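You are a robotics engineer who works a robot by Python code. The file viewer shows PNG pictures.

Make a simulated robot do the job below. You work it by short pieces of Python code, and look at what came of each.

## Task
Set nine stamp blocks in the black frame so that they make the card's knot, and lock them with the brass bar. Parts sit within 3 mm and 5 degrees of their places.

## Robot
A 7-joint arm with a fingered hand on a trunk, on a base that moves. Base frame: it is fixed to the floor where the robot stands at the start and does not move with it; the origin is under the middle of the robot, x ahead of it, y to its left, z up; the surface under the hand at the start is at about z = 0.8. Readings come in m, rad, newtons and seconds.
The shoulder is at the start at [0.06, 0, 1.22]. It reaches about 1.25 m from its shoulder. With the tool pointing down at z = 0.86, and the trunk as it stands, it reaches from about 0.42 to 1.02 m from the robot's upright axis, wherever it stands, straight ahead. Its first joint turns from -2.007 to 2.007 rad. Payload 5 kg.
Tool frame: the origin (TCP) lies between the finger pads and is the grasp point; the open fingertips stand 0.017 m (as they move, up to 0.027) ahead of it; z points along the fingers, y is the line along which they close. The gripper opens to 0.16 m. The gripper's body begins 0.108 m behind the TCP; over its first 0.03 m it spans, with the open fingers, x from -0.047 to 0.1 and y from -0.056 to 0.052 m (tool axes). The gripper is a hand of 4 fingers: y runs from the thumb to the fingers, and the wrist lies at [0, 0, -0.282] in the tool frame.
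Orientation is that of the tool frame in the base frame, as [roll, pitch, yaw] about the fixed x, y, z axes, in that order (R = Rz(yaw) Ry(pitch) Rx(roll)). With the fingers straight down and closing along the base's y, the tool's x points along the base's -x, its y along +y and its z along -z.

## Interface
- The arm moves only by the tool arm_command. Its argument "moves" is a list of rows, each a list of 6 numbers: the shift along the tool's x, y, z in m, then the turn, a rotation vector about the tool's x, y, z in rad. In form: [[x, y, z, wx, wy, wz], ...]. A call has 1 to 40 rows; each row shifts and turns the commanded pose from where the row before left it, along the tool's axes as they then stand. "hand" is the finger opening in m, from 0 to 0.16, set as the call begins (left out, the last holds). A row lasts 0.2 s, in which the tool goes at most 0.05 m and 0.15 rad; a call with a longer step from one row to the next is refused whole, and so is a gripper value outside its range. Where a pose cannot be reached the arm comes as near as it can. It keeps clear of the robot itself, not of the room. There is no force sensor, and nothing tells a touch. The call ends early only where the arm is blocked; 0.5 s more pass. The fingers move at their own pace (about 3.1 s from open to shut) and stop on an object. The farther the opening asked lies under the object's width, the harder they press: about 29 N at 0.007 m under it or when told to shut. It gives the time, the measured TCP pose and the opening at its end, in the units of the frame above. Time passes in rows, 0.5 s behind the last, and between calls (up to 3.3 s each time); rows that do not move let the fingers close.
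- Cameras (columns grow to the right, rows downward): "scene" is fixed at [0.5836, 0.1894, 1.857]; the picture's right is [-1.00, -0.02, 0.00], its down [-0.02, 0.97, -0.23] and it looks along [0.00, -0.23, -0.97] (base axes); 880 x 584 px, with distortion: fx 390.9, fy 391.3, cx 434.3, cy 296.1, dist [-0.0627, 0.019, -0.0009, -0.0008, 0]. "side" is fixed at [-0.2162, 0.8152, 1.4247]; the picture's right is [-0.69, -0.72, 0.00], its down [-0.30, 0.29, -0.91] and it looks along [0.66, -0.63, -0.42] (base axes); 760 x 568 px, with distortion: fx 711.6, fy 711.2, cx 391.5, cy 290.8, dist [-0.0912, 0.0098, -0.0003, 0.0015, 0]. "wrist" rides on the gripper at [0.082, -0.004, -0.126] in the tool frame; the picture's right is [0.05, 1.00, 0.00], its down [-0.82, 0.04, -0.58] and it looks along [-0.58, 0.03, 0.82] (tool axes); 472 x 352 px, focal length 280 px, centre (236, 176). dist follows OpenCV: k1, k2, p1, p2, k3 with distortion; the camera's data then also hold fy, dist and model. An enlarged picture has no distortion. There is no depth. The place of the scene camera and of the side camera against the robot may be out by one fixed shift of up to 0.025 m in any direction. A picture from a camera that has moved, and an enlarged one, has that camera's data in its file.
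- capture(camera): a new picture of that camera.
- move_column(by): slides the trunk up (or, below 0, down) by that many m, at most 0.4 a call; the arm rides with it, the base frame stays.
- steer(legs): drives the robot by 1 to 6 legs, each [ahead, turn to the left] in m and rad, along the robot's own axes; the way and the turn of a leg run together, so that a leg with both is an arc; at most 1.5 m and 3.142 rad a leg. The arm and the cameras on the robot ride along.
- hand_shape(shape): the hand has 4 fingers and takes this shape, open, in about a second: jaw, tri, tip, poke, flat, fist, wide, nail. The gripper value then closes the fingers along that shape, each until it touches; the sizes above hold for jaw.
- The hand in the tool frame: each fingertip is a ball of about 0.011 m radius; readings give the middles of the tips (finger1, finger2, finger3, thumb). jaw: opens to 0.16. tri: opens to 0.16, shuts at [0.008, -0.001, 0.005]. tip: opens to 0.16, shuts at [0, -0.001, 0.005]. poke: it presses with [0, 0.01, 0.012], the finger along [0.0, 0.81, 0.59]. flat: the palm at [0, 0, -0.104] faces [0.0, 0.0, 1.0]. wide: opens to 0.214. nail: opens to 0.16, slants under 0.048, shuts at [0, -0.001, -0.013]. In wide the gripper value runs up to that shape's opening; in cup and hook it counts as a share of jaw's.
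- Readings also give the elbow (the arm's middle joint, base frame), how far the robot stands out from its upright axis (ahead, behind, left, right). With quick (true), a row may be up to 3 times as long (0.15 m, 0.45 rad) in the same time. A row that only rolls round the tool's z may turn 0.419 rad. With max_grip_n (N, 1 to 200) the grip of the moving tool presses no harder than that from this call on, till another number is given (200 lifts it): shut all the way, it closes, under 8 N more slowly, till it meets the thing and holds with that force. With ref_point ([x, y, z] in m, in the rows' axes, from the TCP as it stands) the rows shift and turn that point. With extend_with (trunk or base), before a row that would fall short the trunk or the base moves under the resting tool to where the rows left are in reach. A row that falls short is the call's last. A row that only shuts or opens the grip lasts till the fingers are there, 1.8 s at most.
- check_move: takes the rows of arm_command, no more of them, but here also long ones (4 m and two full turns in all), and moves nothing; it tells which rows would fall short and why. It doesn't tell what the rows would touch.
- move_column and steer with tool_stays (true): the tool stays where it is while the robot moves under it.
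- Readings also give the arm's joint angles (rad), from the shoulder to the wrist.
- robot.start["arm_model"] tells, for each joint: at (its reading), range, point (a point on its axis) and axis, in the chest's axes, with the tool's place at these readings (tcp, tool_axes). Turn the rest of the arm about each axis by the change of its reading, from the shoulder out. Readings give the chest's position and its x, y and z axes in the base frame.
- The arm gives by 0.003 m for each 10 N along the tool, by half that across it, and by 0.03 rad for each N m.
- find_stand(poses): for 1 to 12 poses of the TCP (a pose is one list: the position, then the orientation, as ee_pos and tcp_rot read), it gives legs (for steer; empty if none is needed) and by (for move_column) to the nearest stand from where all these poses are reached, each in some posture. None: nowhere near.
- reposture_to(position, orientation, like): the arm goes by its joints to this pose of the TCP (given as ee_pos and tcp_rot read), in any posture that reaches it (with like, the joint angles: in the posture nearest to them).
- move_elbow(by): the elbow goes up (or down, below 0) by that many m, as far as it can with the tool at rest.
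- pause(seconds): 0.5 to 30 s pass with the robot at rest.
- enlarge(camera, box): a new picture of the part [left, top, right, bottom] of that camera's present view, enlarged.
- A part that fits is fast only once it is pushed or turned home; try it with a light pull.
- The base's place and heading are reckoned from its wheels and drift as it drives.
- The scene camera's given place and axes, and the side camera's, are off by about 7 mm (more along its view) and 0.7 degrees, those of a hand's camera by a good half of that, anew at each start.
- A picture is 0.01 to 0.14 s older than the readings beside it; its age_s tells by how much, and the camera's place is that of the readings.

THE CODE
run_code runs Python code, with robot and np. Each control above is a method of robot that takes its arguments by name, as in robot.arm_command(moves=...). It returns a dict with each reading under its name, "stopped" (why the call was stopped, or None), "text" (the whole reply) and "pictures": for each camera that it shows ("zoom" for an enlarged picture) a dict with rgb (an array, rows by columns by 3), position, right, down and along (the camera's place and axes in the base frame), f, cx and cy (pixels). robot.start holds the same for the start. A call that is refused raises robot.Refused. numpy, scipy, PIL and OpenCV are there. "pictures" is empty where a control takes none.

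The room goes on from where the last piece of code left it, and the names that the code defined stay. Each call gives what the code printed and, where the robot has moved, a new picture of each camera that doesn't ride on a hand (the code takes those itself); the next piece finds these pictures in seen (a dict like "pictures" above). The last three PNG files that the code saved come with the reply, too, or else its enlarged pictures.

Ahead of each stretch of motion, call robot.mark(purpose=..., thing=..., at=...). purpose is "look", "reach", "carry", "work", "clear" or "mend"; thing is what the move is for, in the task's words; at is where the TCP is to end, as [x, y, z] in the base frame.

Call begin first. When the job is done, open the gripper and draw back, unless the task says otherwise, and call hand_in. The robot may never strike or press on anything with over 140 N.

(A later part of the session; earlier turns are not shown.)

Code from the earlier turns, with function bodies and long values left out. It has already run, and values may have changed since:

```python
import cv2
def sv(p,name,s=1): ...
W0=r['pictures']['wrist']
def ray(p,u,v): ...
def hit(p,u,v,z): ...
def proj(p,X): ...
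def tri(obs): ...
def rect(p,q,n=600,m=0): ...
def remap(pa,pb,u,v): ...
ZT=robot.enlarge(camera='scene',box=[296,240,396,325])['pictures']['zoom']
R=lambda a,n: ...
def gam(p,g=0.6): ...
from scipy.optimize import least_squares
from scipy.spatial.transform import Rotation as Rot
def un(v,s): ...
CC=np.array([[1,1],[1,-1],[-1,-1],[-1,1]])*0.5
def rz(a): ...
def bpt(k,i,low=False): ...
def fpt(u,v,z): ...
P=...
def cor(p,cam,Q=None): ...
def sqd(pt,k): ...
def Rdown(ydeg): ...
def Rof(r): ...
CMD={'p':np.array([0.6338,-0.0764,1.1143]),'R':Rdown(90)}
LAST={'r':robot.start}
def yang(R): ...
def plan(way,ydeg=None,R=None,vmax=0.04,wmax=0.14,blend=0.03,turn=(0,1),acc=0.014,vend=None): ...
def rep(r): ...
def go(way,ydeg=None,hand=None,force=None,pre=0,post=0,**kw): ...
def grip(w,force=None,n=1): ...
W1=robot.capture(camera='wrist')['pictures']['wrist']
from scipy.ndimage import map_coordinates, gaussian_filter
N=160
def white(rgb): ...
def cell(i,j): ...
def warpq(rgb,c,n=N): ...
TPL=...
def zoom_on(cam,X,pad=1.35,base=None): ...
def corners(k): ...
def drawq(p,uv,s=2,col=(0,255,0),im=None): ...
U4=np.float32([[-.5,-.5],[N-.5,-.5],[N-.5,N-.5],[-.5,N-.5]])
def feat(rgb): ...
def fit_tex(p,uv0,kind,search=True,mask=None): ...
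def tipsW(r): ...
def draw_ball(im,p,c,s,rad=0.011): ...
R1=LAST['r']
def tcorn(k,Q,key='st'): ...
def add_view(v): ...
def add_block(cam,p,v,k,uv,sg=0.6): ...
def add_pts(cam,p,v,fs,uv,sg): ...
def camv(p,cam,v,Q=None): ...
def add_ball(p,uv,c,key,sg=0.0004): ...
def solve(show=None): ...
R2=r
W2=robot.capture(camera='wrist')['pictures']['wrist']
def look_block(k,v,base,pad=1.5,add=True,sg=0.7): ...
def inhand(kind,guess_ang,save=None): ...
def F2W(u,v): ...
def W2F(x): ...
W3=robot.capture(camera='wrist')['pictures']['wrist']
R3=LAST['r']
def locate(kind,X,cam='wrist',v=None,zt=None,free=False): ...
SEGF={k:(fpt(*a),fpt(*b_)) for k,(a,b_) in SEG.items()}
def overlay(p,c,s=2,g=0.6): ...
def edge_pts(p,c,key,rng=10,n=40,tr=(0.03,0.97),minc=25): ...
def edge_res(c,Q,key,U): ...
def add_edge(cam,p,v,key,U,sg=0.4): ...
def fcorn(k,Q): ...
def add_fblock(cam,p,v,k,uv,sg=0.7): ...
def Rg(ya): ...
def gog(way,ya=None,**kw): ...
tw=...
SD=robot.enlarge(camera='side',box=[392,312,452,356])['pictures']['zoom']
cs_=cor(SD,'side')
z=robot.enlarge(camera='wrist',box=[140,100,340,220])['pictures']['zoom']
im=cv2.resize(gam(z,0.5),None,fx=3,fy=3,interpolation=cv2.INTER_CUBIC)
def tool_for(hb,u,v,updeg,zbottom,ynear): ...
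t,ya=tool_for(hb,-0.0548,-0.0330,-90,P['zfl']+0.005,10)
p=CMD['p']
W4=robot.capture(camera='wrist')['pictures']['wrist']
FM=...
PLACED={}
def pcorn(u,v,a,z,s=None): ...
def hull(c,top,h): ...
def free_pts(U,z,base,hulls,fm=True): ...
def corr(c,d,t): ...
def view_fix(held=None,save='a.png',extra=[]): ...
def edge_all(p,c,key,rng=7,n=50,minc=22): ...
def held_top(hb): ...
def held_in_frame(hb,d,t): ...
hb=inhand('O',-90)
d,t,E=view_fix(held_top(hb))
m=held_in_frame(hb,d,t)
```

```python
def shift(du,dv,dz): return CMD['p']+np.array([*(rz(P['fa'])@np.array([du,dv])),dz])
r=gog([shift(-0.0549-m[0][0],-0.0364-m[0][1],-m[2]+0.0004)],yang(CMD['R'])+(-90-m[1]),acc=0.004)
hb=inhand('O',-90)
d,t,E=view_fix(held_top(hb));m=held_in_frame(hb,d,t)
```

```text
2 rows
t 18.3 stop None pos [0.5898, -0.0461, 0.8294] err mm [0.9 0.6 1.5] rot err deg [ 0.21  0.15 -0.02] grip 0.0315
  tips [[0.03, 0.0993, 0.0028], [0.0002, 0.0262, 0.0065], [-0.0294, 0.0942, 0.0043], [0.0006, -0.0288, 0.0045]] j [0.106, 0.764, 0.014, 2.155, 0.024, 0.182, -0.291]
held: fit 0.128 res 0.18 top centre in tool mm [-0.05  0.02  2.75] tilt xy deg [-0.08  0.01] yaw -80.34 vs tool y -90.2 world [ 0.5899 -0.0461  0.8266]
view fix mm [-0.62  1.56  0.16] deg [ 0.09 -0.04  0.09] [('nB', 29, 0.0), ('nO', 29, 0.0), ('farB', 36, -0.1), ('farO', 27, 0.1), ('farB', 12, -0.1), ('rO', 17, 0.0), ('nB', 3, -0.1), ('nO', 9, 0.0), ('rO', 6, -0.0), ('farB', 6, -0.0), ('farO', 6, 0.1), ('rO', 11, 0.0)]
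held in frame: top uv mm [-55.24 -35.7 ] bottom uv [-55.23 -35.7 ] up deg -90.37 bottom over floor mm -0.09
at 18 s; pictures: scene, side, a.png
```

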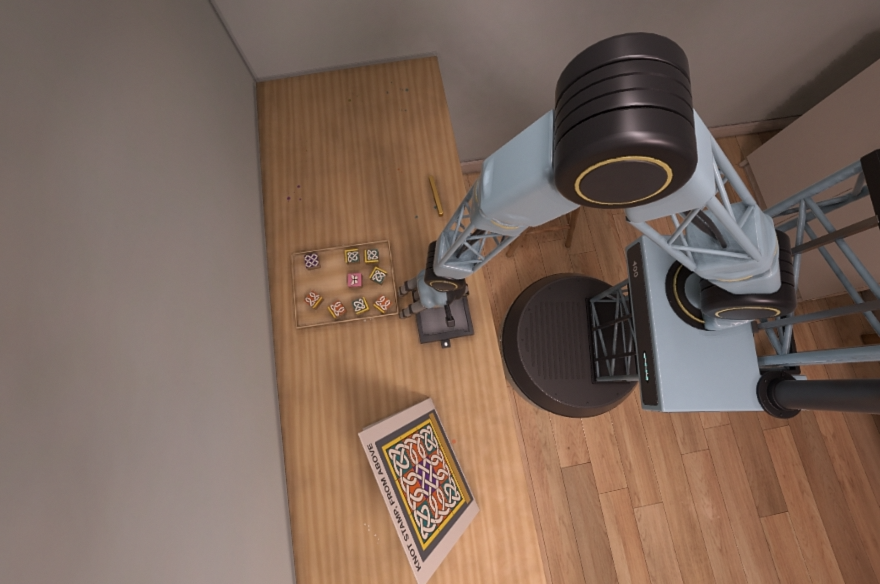

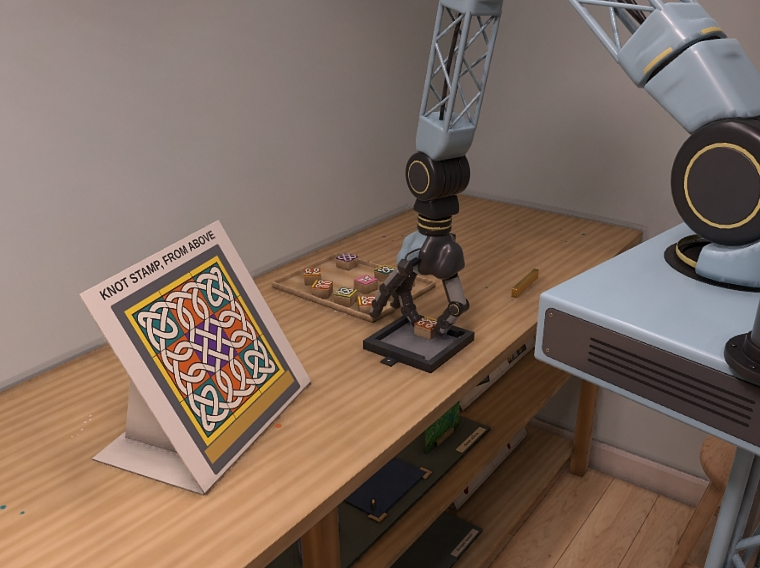

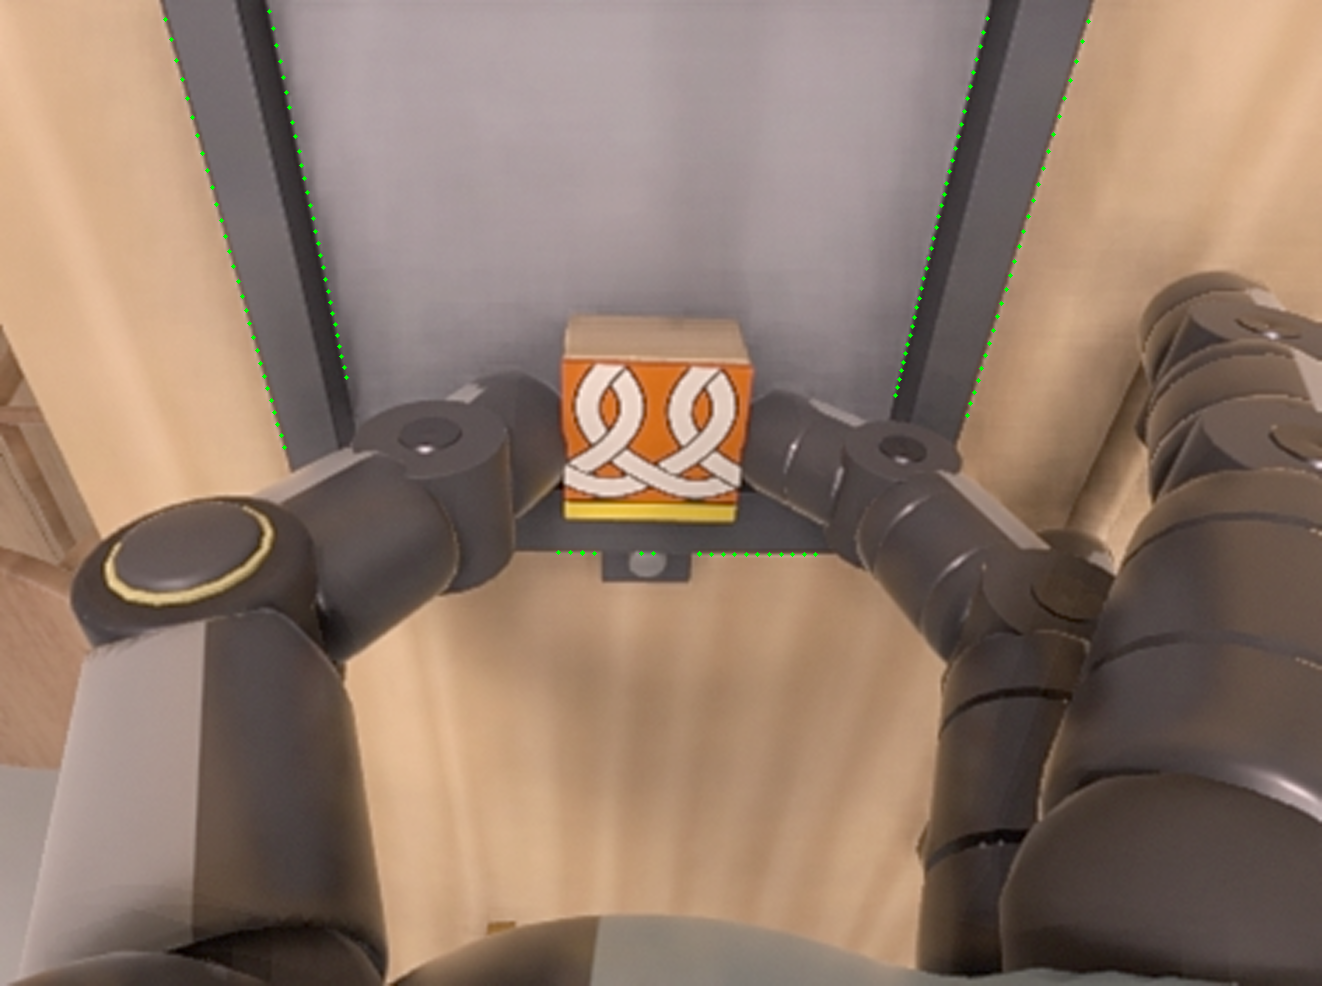

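```python
def camR(p):
    A=np.array([p['right'],p['down'],p['along']]).T;U,_,Vt=np.linalg.svd(A);return U@Vt
prs=[(W0,robot.start),(W1,R1),(W2,R2),(W3,R3)]
MR=Rot.from_matrix([Rof(r_).T@camR(p_) for p_,r_ in prs]).mean().as_matrix()
MP=np.mean([Rof(r_).T@(p_['position']-np.array(r_['ee_pos'])) for p_,r_ in prs],0);print(MP)
def toolpose(p): R=camR(p)@MR.T;return p['position']-R@MP,R
def inhand(kind,guess_ang,save=None,X=None):
    base=robot.capture(camera='wrist')['pictures']['wrist'];t,R=toolpose(base);LAST['t'],LAST['R']=t,R
    a=np.radians(yang(R)+guess_ang)
    if X is None: X=np.c_[t[:2]+CC@rz(a).T*P['st'],np.full(4,t[2]-0.002)]
    z=zoom_on('wrist',X,1.5,base);cz=cor(z,'wrist');f,e=fit_tex(z,proj(cz,X),kind)
    L=np.c_[CC*P['st'],np.zeros(4)]
    def Rb(x): return Rot.from_rotvec([x[3],x[4],0]).as_matrix()@Rot.from_rotvec([0,0,x[5]]).as_matrix()
    s=least_squares(lambda x:(proj(cz,x[:3]+L@Rb(x).T)-f).ravel(),[*X.mean(0),0,0,a],x_scale=[.01]*3+[.3]*3)
    x=s.x;pt=R.T@(x[:3]-t);Rt=R.T@Rb(x)
    print('block: fit',round(e,3),'res',np.round(np.abs(s.fun).max(),2),'top centre in tool mm',np.round(pt*1000,2),'tilt xy deg',np.round(np.degrees(x[3:5]),2),'vs tool y',round(np.degrees(x[5])-yang(R),2),'world',x[:3])
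    if save: sv(drawq(z,f,2),save)
    assert e<0.25 and np.abs(s.fun).max()<2,'no good fit'
    return pt,Rt
def held_top(hb): return LAST['t']+(hb[0]+np.c_[CC*0.037,np.zeros(4)]@hb[1].T)@LAST['R'].T
def held_in_frame(hb,d,t):
    Rv=Rot.from_rotvec(d[3:]).as_matrix();c=t+d[:3]+Rv@(LAST['t']+LAST['R']@hb[0]-t);Rb=Rv@LAST['R']@hb[1]
    bot=c+Rb[:,2]*(-P['H']);a=np.degrees(np.arctan2(Rb[1,0],Rb[0,0])-P['fa'])
    print('held in frame: top uv mm',np.round(W2F(c)*1000,2),'bottom uv',np.round(W2F(bot)*1000,2),'up deg',round(a,2),'bottom over floor mm',round((bot[2]-P['zfl'])*1000,2))
    return (W2F(c)+W2F(bot))/2,a,bot[2]-P['zfl']
hb=inhand('O',-90);print('mount check above')
r=gog([shift(0.0002,-0.0009,0)],yang(CMD['R'])+0.3,acc=0.004)
hb=inhand('O',-90);d,t,E=view_fix(held_top(hb),None);m=held_in_frame(hb,d,t)
PLACED['O1']=(*m[0],np.radians(m[1]))
DEPTH=0.002
def to_block(k,ya,zc=0.875,hand=0.047):
    p=CMD['p'];g=[P[k+'x'],P[k+'y'],P['zt']+DEPTH]
    robot.mark(purpose='reach',thing={'T':'teal corner','O':'orange edge','P':'purple middle'}[k[0]]+' stamp block',at=[float(x) for x in g])
    return gog([[p[0],p[1],zc],[g[0],g[1],zc],g],ya,hand=hand,blend=0.022,turn=(0.12,0.86),vend=(0.006,0.012))
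robot.mark(purpose='clear',thing='orange edge stamp block',at=[float(x) for x in CMD['p']+[0,0,0.04]])
r=grip(0.046)
r=to_block('T1',np.degrees(P['T1a']))
hb=inhand('T',0,'a.png',X=tcorn('T1',P))
```

```text
[ 0.082  -0.0044 -0.1255]
block: fit 0.127 res 0.2 top centre in tool mm [ 0.8  -0.4   1.24] tilt xy deg [-0.07  0.  ] vs tool y -90.05 world [ 0.5899 -0.0461  0.8266]
mount check above
1 rows
t 18.7 stop None pos [0.59, -0.0474, 0.8295] err mm [0.7 0.1 1.6] rot err deg [0.16 0.09 0.03] grip 0.0315
  tips [[0.03, 0.0993, 0.0028], [0.0002, 0.0262, 0.0065], [-0.0294, 0.0942, 0.0043], [0.0006, -0.0288, 0.0045]] j [0.108, 0.764, 0.014, 2.155, 0.023, 0.182, -0.297]
block: fit 0.127 res 0.2 top centre in tool mm [ 0.8  -0.43  1.31] tilt xy deg [ 0.06 -0.24] vs tool y -89.99 world [ 0.5888 -0.0458  0.8275]
view fix mm [ 0.57  0.35 -0.62] deg [ 0.01 -0.03 -0.3 ] [('nB', 28, 0.0), ('nO', 29, -0.0), ('farB', 37, -0.1), ('farO', 27, 0.1), ('farB', 13, -0.1), ('rO', 18, 0.0), ('nO', 9, 0.0), ('rO', 6, -0.0), ('farB', 7, -0.0), ('farO', 6, 0.1), ('rO', 11, 0.0)]
held in frame: top uv mm [-55.34 -36.64] bottom uv [-55.22 -36.63] up deg -90.23 bottom over floor mm -0.01
t 20.4 stop None pos [0.59, -0.0476, 0.8294] err mm [ 0.7 -0.1  1.5] rot err deg [0.19 0.21 0.03] grip 0.0446
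  tips [[0.0302, 0.1242, -0.0147], [0.0001, 0.0339, 0.0065], [-0.0302, 0.1233, -0.0142], [0.0003, -0.0351, 0.0036]] j [0.11, 0.764, 0.016, 2.155, 0.021, 0.182, -0.298]
18 rows
t 24.4 stop None pos [0.8296, -0.1673, 0.8306] err mm [ 0.4 -1.6  2.8] rot err deg [ 0.08 -0.16  0.15] grip 0.0467
  tips [[0.0301, 0.1241, -0.015], [0.0005, 0.0342, 0.0063], [-0.0294, 0.1239, -0.0148], [0.0, -0.0354, 0.0037]] j [-0.075, 1.093, -0.445, 1.401, 0.532, 0.749, 0.897]
block: fit 0.183 res 0.64 top centre in tool mm [-0.99 -0.48  4.73] tilt xy deg [0.22 0.13] vs tool y -0.18 world [ 0.829  -0.1659  0.8259]
at 24 s; pictures: scene, side, a.png
```

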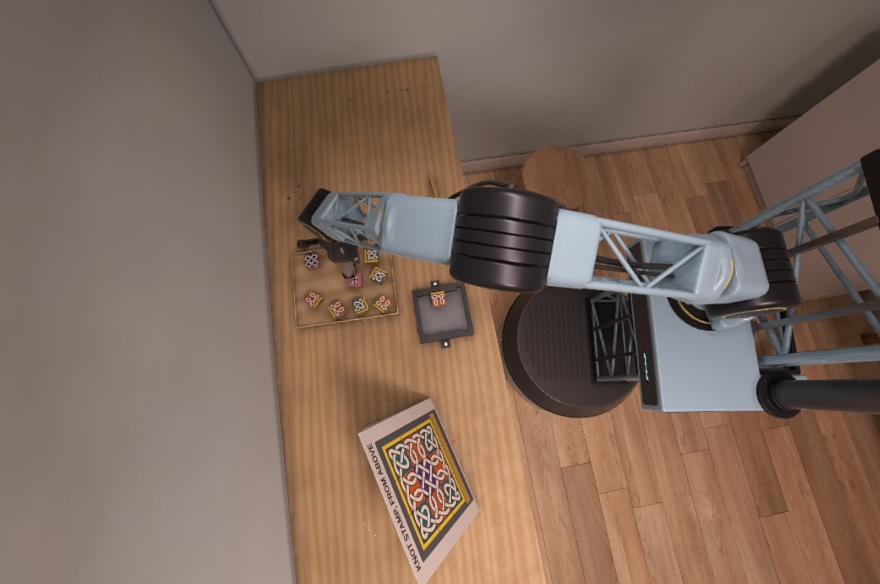

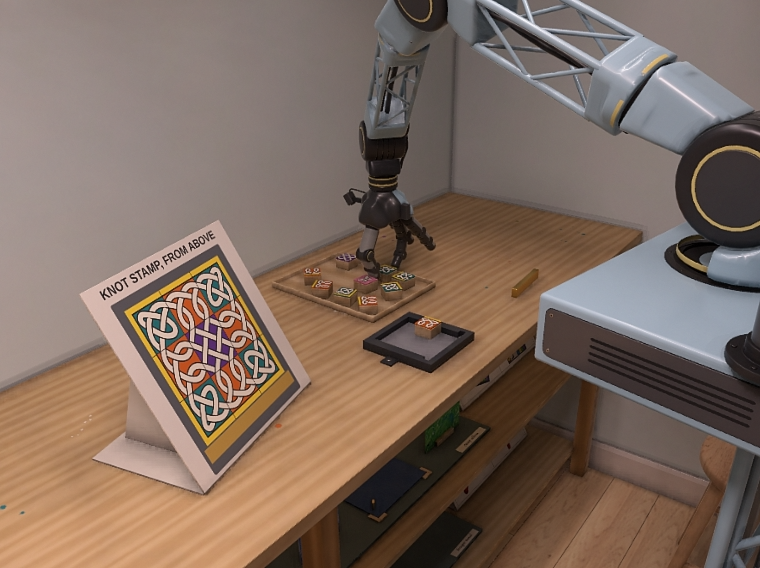

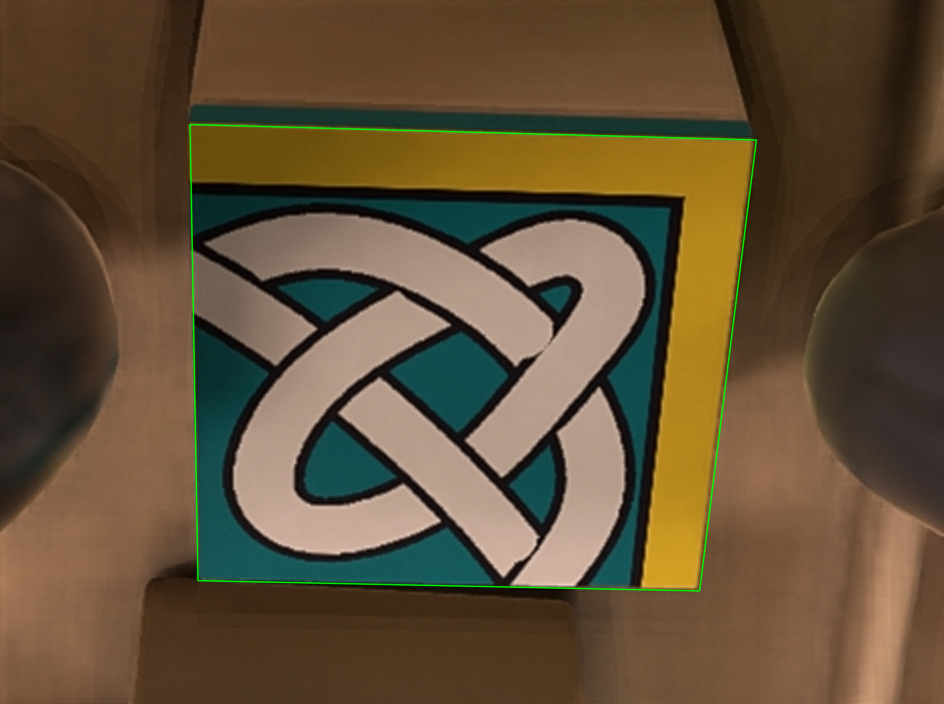

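```python
z=robot.enlarge(camera='wrist',box=[200,60,380,240])['pictures']['zoom'];sv(gam(z,0.45),'a.png',2.5)
SD=robot.enlarge(camera='side',box=[360,235,440,295])['pictures']['zoom'];sv(gam(SD,0.5),'b.png',1.6)
# rim near T1, from the first scene picture
c=cor(ZT,'scene');a=P['T1a'];n=np.array([np.cos(a),np.sin(a)])
for uv in [(600,76),(700,63),(800,50)]:
    print([(round(float((hit(c,*un((uv[0],uv[1]+dv),1.5),0.8105)[:2]-[P['T1x'],P['T1y']])@n*1000),1)) for dv in (-9,0,9)])
sv(gam(ZT['rgb'][0:200,380:700] if False else {'rgb':ZT['rgb'][0:200,380:700]}),'c.png',4)
```

```text
[37.0, 34.3, 31.7]
[37.4, 34.8, 32.2]
[37.9, 35.3, 32.6]
at 24 s; pictures: a.png, b.png, c.png
```

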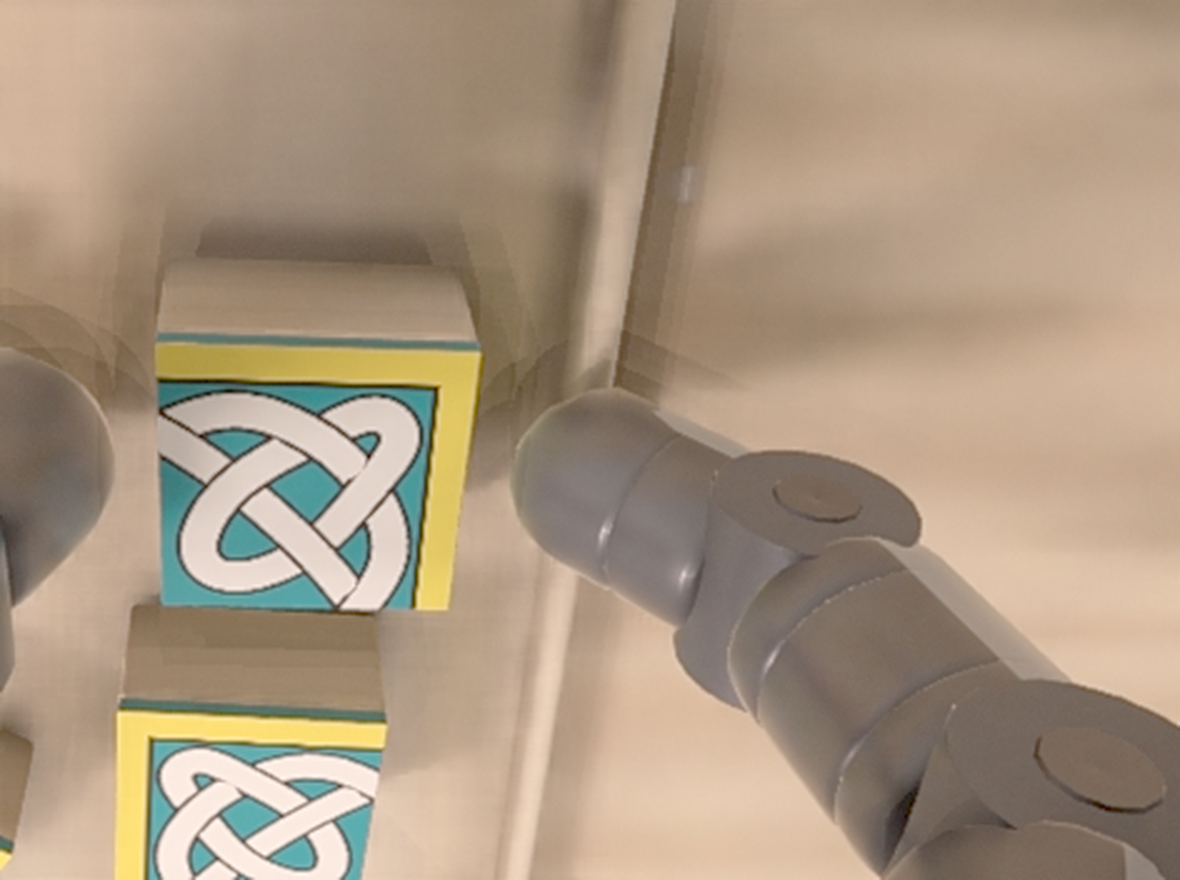

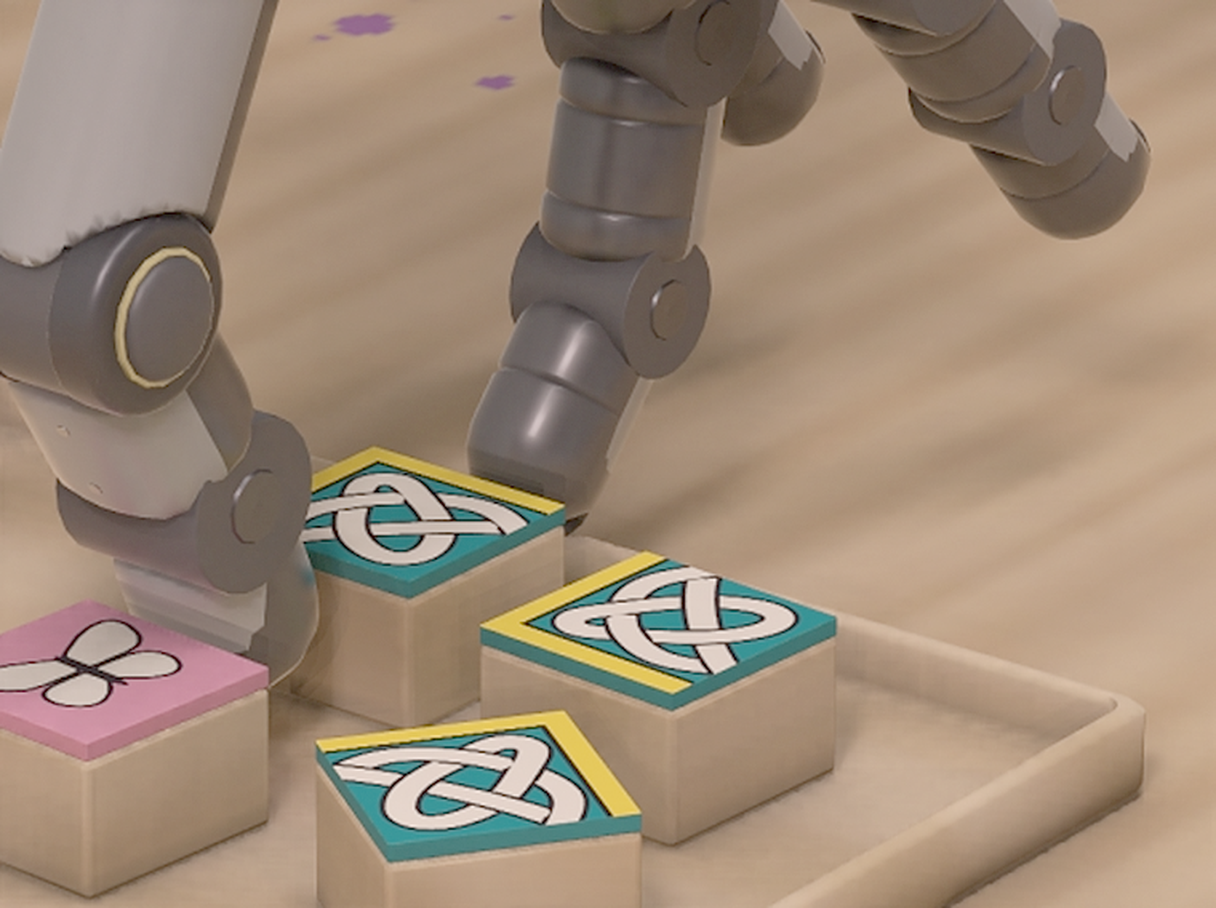

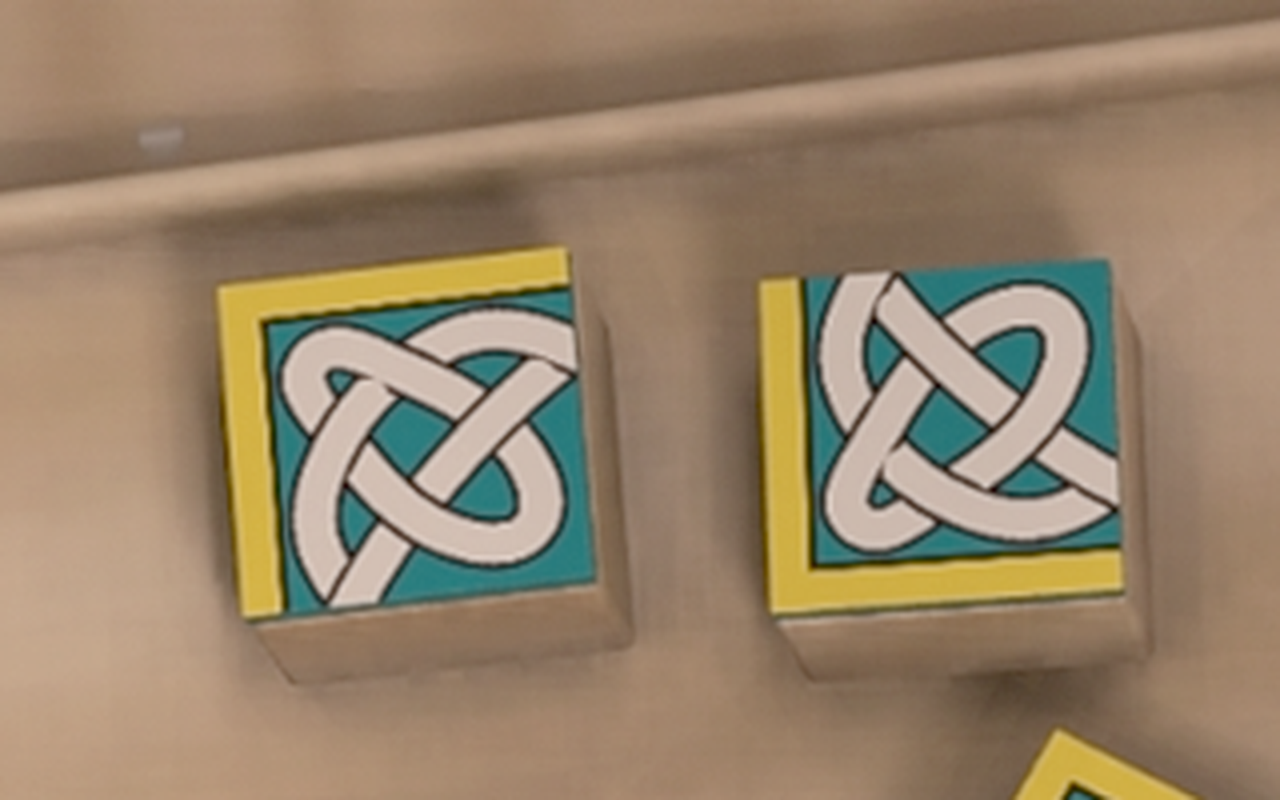

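```python
def settle(hb,depth=0.0023,hand=None):
    e=LAST['R']@(hb[0]-np.array([0.0003,-0.0004,depth]))
    return gog([CMD['p']+e],hand=hand,acc=0.004)
r=settle(hb,hand=0.040)
hb=inhand('T',0)
if hb[0][2]<0.0031:
    r=grip(0.030,force=8)
    hb=inhand('T',0,'a.png')
z=robot.enlarge(camera='scene',box=[405,275,485,350])['pictures']['zoom']
def meas_placed(k,cam='scene'):
    u,v,a=PLACED[k];b=locate(k[0],pcorn(u,v,a,P['zfl']+P['H']),cam,zt=P['zfl']+P['H'])
    print(k,cam,'fit',round(b['e'],2),'uv mm',np.round(W2F(b['xy'])*1000,2),'deg',round(np.degrees(b['a']-P['fa']),2),'size',np.round(np.array(b['size'])*1000,2));return b
b=meas_placed('O1');b=meas_placed('O1','side')
```

```text
1 rows
t 25.0 stop None pos [0.8281, -0.1655, 0.8255] err mm [0.2 0.4 0.2] rot err deg [ 0.07 -0.11  0.15] grip 0.0404
  tips [[0.0293, 0.1198, -0.011], [-0.0003, 0.0259, 0.0041], [-0.03, 0.1203, -0.0108], [-0.0006, -0.0311, 0.0035]] j [-0.075, 1.096, -0.443, 1.405, 0.534, 0.744, 0.895]
block: fit 0.181 res 0.53 top centre in tool mm [-0.26 -0.66  0.19] tilt xy deg [0.24 0.14] vs tool y -0.35 world [ 0.8284 -0.1638  0.826 ]
t 25.9 stop None pos [0.8273, -0.1656, 0.8263] err mm [-0.6  0.3  1. ] rot err deg [ 0.37 -0.18  0.03] grip 0.0337
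  tips [[0.0298, 0.1082, -0.0037], [0.0004, 0.0248, 0.0058], [-0.0308, 0.108, -0.0037], [-0.0002, -0.0304, 0.0036]] j [-0.072, 1.094, -0.442, 1.407, 0.536, 0.744, 0.892]
block: fit 0.209 res 0.57 top centre in tool mm [-0.27 -1.02  0.44] tilt xy deg [0.17 0.15] vs tool y -0.41 world [ 0.8265 -0.1637  0.8256]
O1 scene fit 0.08 uv mm [-55.08 -36.81] deg -89.96 size [35.68 35.71]
O1 side fit 0.06 uv mm [-55.19 -36.73] deg -89.91 size [35.65 35.65]
at 26 s; pictures: scene, side, a.png
```

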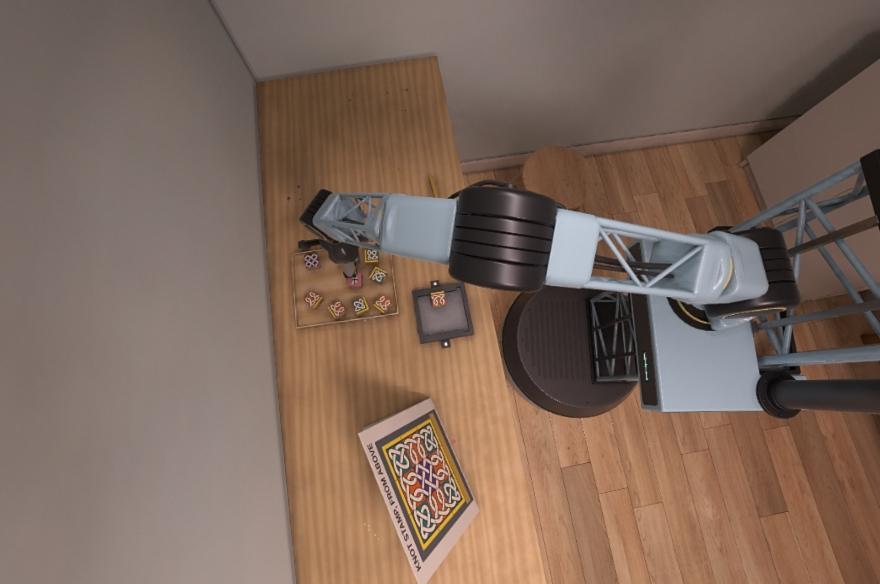

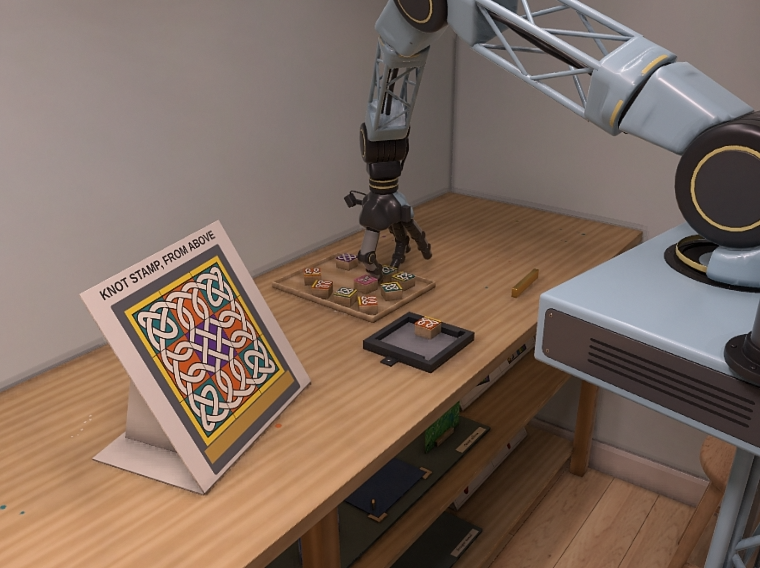

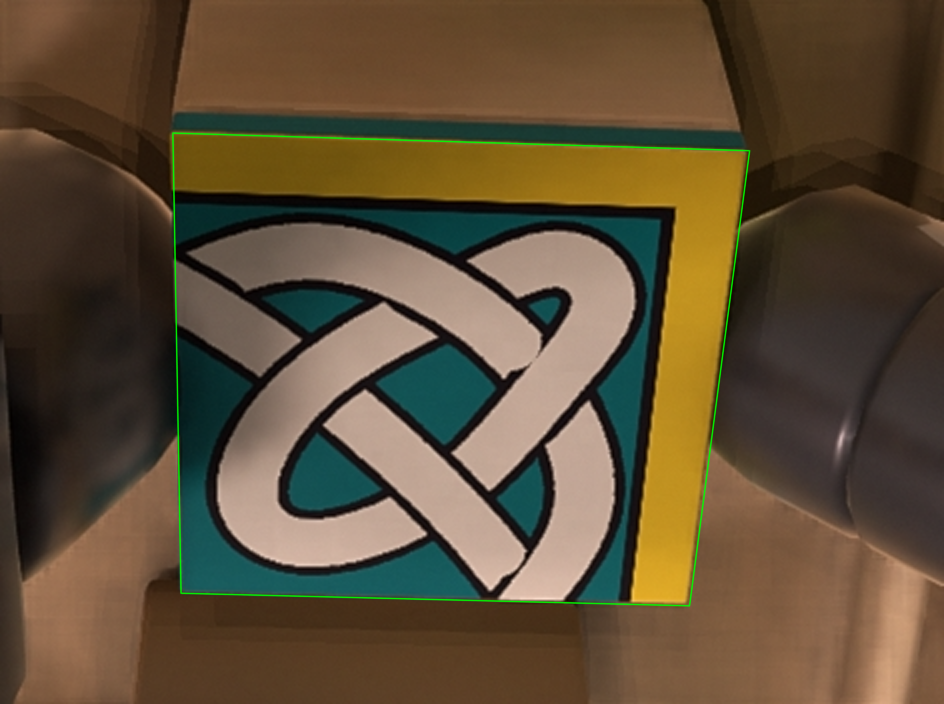

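```python
PLACED['O1']=(-0.05515,-0.03677,np.radians(-89.95))
def carry(k,hb,u,v,up,zb,ynear,zc=0.875,final=None):
    t,ya=tool_for(hb,u,v,up,zb,ynear);p=CMD['p']
    robot.mark(purpose='carry',thing={'T':'teal corner','O':'orange edge','P':'purple middle'}[k[0]]+' stamp block',at=[float(t[0]),float(t[1]),0.834 if final is None else final])
    return gog([[p[0],p[1],zc],[t[0],t[1],zc],t],ya,blend=0.02,turn=(0.12,0.86),vmax=0.035,acc=0.011,vend=(0.006,0.012))
def check(k,ang,save='a.png'):
    global hb,m
    hb=inhand(k[0],ang);d,t,E=view_fix(held_top(hb),save);m=held_in_frame(hb,d,t);return m
r=carry('T1',hb,-0.0170,-0.0350,-90,P['zf']+0.003,-80)
m=check('T1',0)
```

```text
13 rows
t 29.0 stop None pos [0.6264, -0.038, 0.8438] err mm [-0.9  0.1  1.8] rot err deg [ 0.04 -0.23 -0.28] grip 0.0338
  tips [[0.0309, 0.0943, 0.0051], [0.0004, 0.0248, 0.0058], [-0.03, 0.0946, 0.0038], [-0.0002, -0.0294, 0.0042]] j [-0.232, 0.801, -0.337, 2.053, 0.588, 0.363, 0.829]
block: fit 0.376 res 0.31 top centre in tool mm [-0.15 -0.9   0.5 ] tilt xy deg [-0.02  0.1 ] vs tool y -0.37 world [ 0.6274 -0.0369  0.8435]
Traceback (most recent call last):
  File "code27", line 11, in <module>
    m=check('T1',0)
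  File "code27", line 9, in check
    hb=inhand(k[0],ang);d,t,E=view_fix(held_top(hb),save);m=held_in_frame(hb,d,t);return m
  File "code24", line 19, in inhand
    assert e<0.25 and np.abs(s.fun).max()<2,'no good fit'
           ^^^^^^^^^^^^^^^^^^^^^^^^^^^^^^^^
AssertionError: no good fit
at 29 s; pictures: scene, side, 127_zoom.png
```

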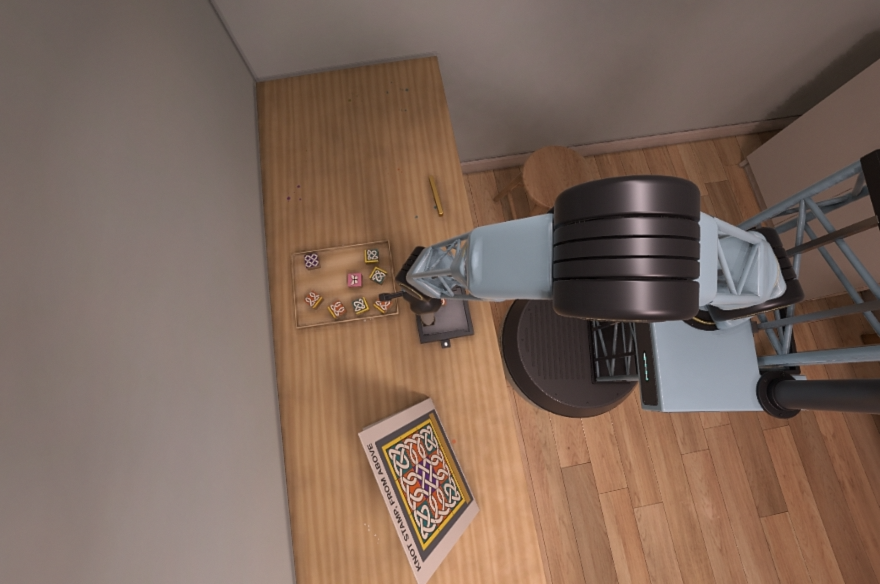

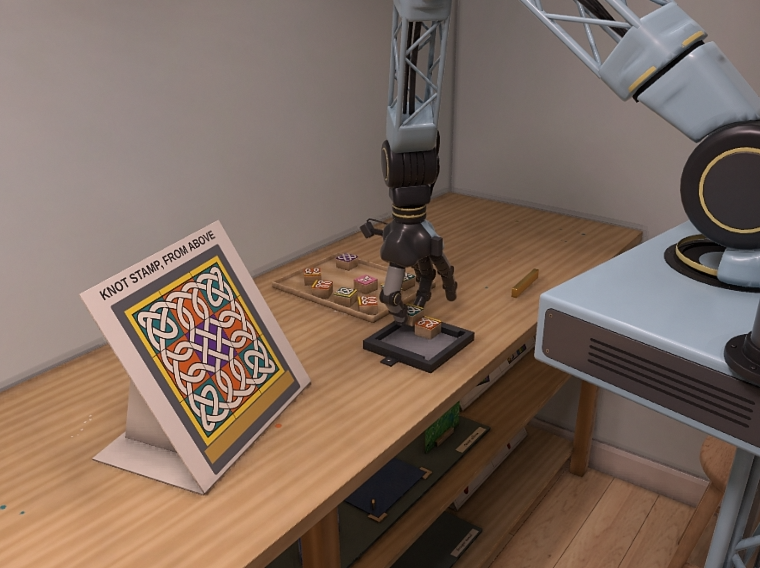

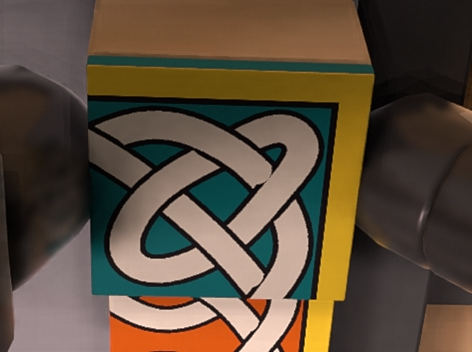

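```python
_fit0=fit_tex
def fit_tex(p,uv0,kind,search=True,mask=None):
    uv,_=_fit0(p,uv0,kind,search,mask)
    img=feat(p['rgb']);T=feat(TPL[kind]);Hh,Ww=img.shape
    gx,gy=np.meshgrid(np.arange(5,N-5,2.),np.arange(5,N-5,2.));G=np.stack([gx.ravel(),gy.ravel()],1)
    sc=np.linalg.norm(uv[0]-uv[2])/(N*1.414);Ib=gaussian_filter(img,max(0.5,1.22*sc))
    tv=map_coordinates(gaussian_filter(T,1),[G[:,1],G[:,0]],order=1);tv=tv/tv.std()
    def samp(x):
        H=cv2.getPerspectiveTransform(U4,np.float32(x.reshape(4,2)));w=np.c_[G,np.ones(len(G))]@H.T;return w[:,:2]/w[:,2:]
    w=samp(uv.ravel());ok=(w[:,0]>2)&(w[:,0]<Ww-3)&(w[:,1]>2)&(w[:,1]<Hh-3)
    if mask is not None: ok&=map_coordinates(mask.astype(float),[w[:,1],w[:,0]],order=0)>0.5
    g=G[ok]/N-0.5;B=np.stack([g[:,0]**i*g[:,1]**j for i in range(4) for j in range(4-i)],1)
    def res(x):
        w=samp(x)[ok];iv=map_coordinates(Ib,[w[:,1],w[:,0]],order=1,mode='nearest')/50
        A=np.c_[B*iv[:,None],np.ones(len(iv))];return A@np.linalg.lstsq(A,tv[ok],rcond=None)[0]-tv[ok]
    jac=lambda x:np.stack([(res(x+np.eye(8)[i]*.1)-res(x-np.eye(8)[i]*.1))/.2 for i in range(8)],1)
    s=least_squares(res,uv.ravel(),jac=jac,loss='cauchy',f_scale=0.3,max_nfev=12)
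    return s.x.reshape(4,2),float(np.sqrt(np.median(s.fun**2)))
m=check('T1',0)
```

```text
block: fit 0.128 res 0.2 top centre in tool mm [-0.01 -0.93  0.35] tilt xy deg [-0.11  0.08] vs tool y -0.31 world [ 0.6275 -0.0369  0.8436]
view fix mm [ 0.13 -0.52 -1.05] deg [-0.06  0.08 -0.04] [('farT', 17, -0.1), ('lB', 3, -0.0), ('lO', 14, 0.0), ('farT', 15, -0.0), ('nB', 44, 0.1), ('nO', 41, -0.1), ('rB', 4, 0.3), ('rO', 11, -0.1), ('nB', 36, 0.1), ('nO', 31, -0.1), ('lO', 7, 0.0), ('nB', 6, 0.0), ('nO', 9, 0.0), ('rB', 4, 0.3), ('rO', 9, -0.1)]
held in frame: top uv mm [-16.22 -35.4 ] bottom uv [-16.3  -35.46] up deg -90.14 bottom over floor mm 15.66
at 29 s; pictures: a.png
```

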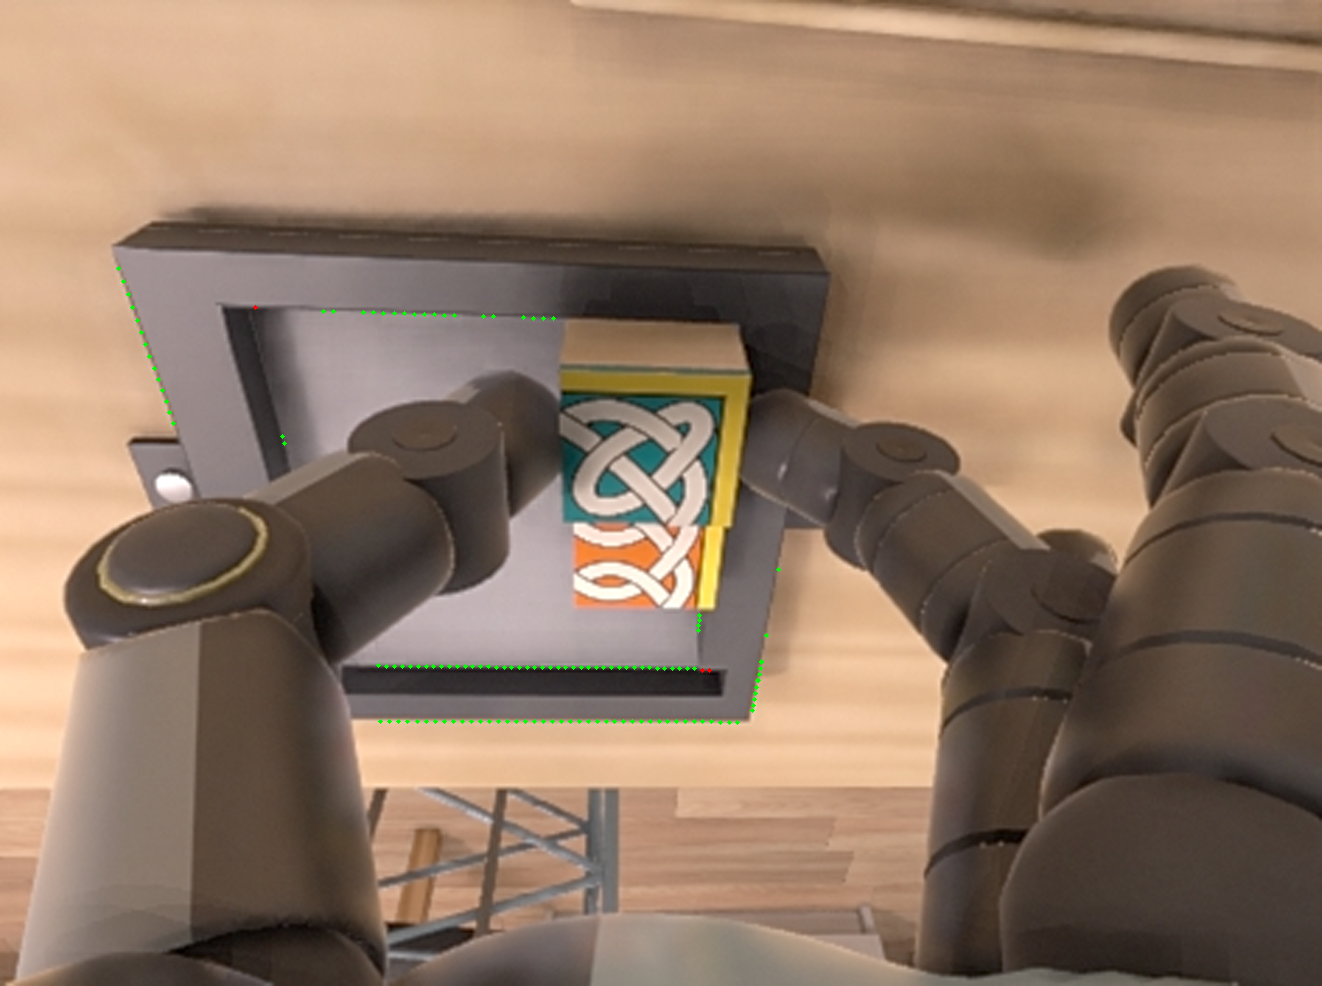

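```python
def lower(u,v,up,zb,first=0.0015):
    du,dv=u-m[0][0],v-m[0][1];da=(up-m[1]+180)%360-180
    return gog([shift(du,dv,-first),shift(du,dv,zb-m[2])],yang(CMD['R'])+da,blend=0.001,turn=(0,0.3),vmax=0.0035,acc=0.004)
def zrel(hb,thumb=False): return 0.0116-(0.00365+hb[0][2])+0.0002+(0.0015 if thumb else 0)
r=lower(-0.0187,-0.0362,-90,zrel(hb))
m=check('T1',0)
```

```text
3 rows
t 29.9 stop None pos [0.6248, -0.0387, 0.8349] err mm [-0.2  0.6  0.7] rot err deg [ 0.01 -0.06  0.09] grip 0.0338
  tips [[0.0309, 0.0943, 0.0051], [0.0004, 0.0248, 0.0058], [-0.03, 0.0946, 0.0038], [-0.0002, -0.0294, 0.0042]] j [-0.22, 0.813, -0.323, 2.053, 0.592, 0.346, 0.815]
block: fit 0.129 res 0.18 top centre in tool mm [-0.41 -0.88  0.14] tilt xy deg [-0.11 -1.07] vs tool y -0.54 world [ 0.6256 -0.0375  0.8345]
view fix mm [-0.27 -0.73 -0.34] deg [-0.08  0.16 -0.01] [('farT', 18, -0.1), ('lO', 13, -0.0), ('farT', 14, -0.0), ('nB', 43, 0.1), ('nO', 40, -0.1), ('rB', 3, 0.4), ('rO', 13, -0.1), ('nB', 36, 0.1), ('nO', 31, -0.1), ('lO', 9, -0.0), ('nB', 6, 0.1), ('nO', 8, -0.1), ('rB', 3, 0.4), ('rO', 13, -0.1)]
held in frame: top uv mm [-18.69 -35.82] bottom uv [-18.33 -35.96] up deg -89.81 bottom over floor mm 7.29
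at 30 s; pictures: scene, side, a.png
```

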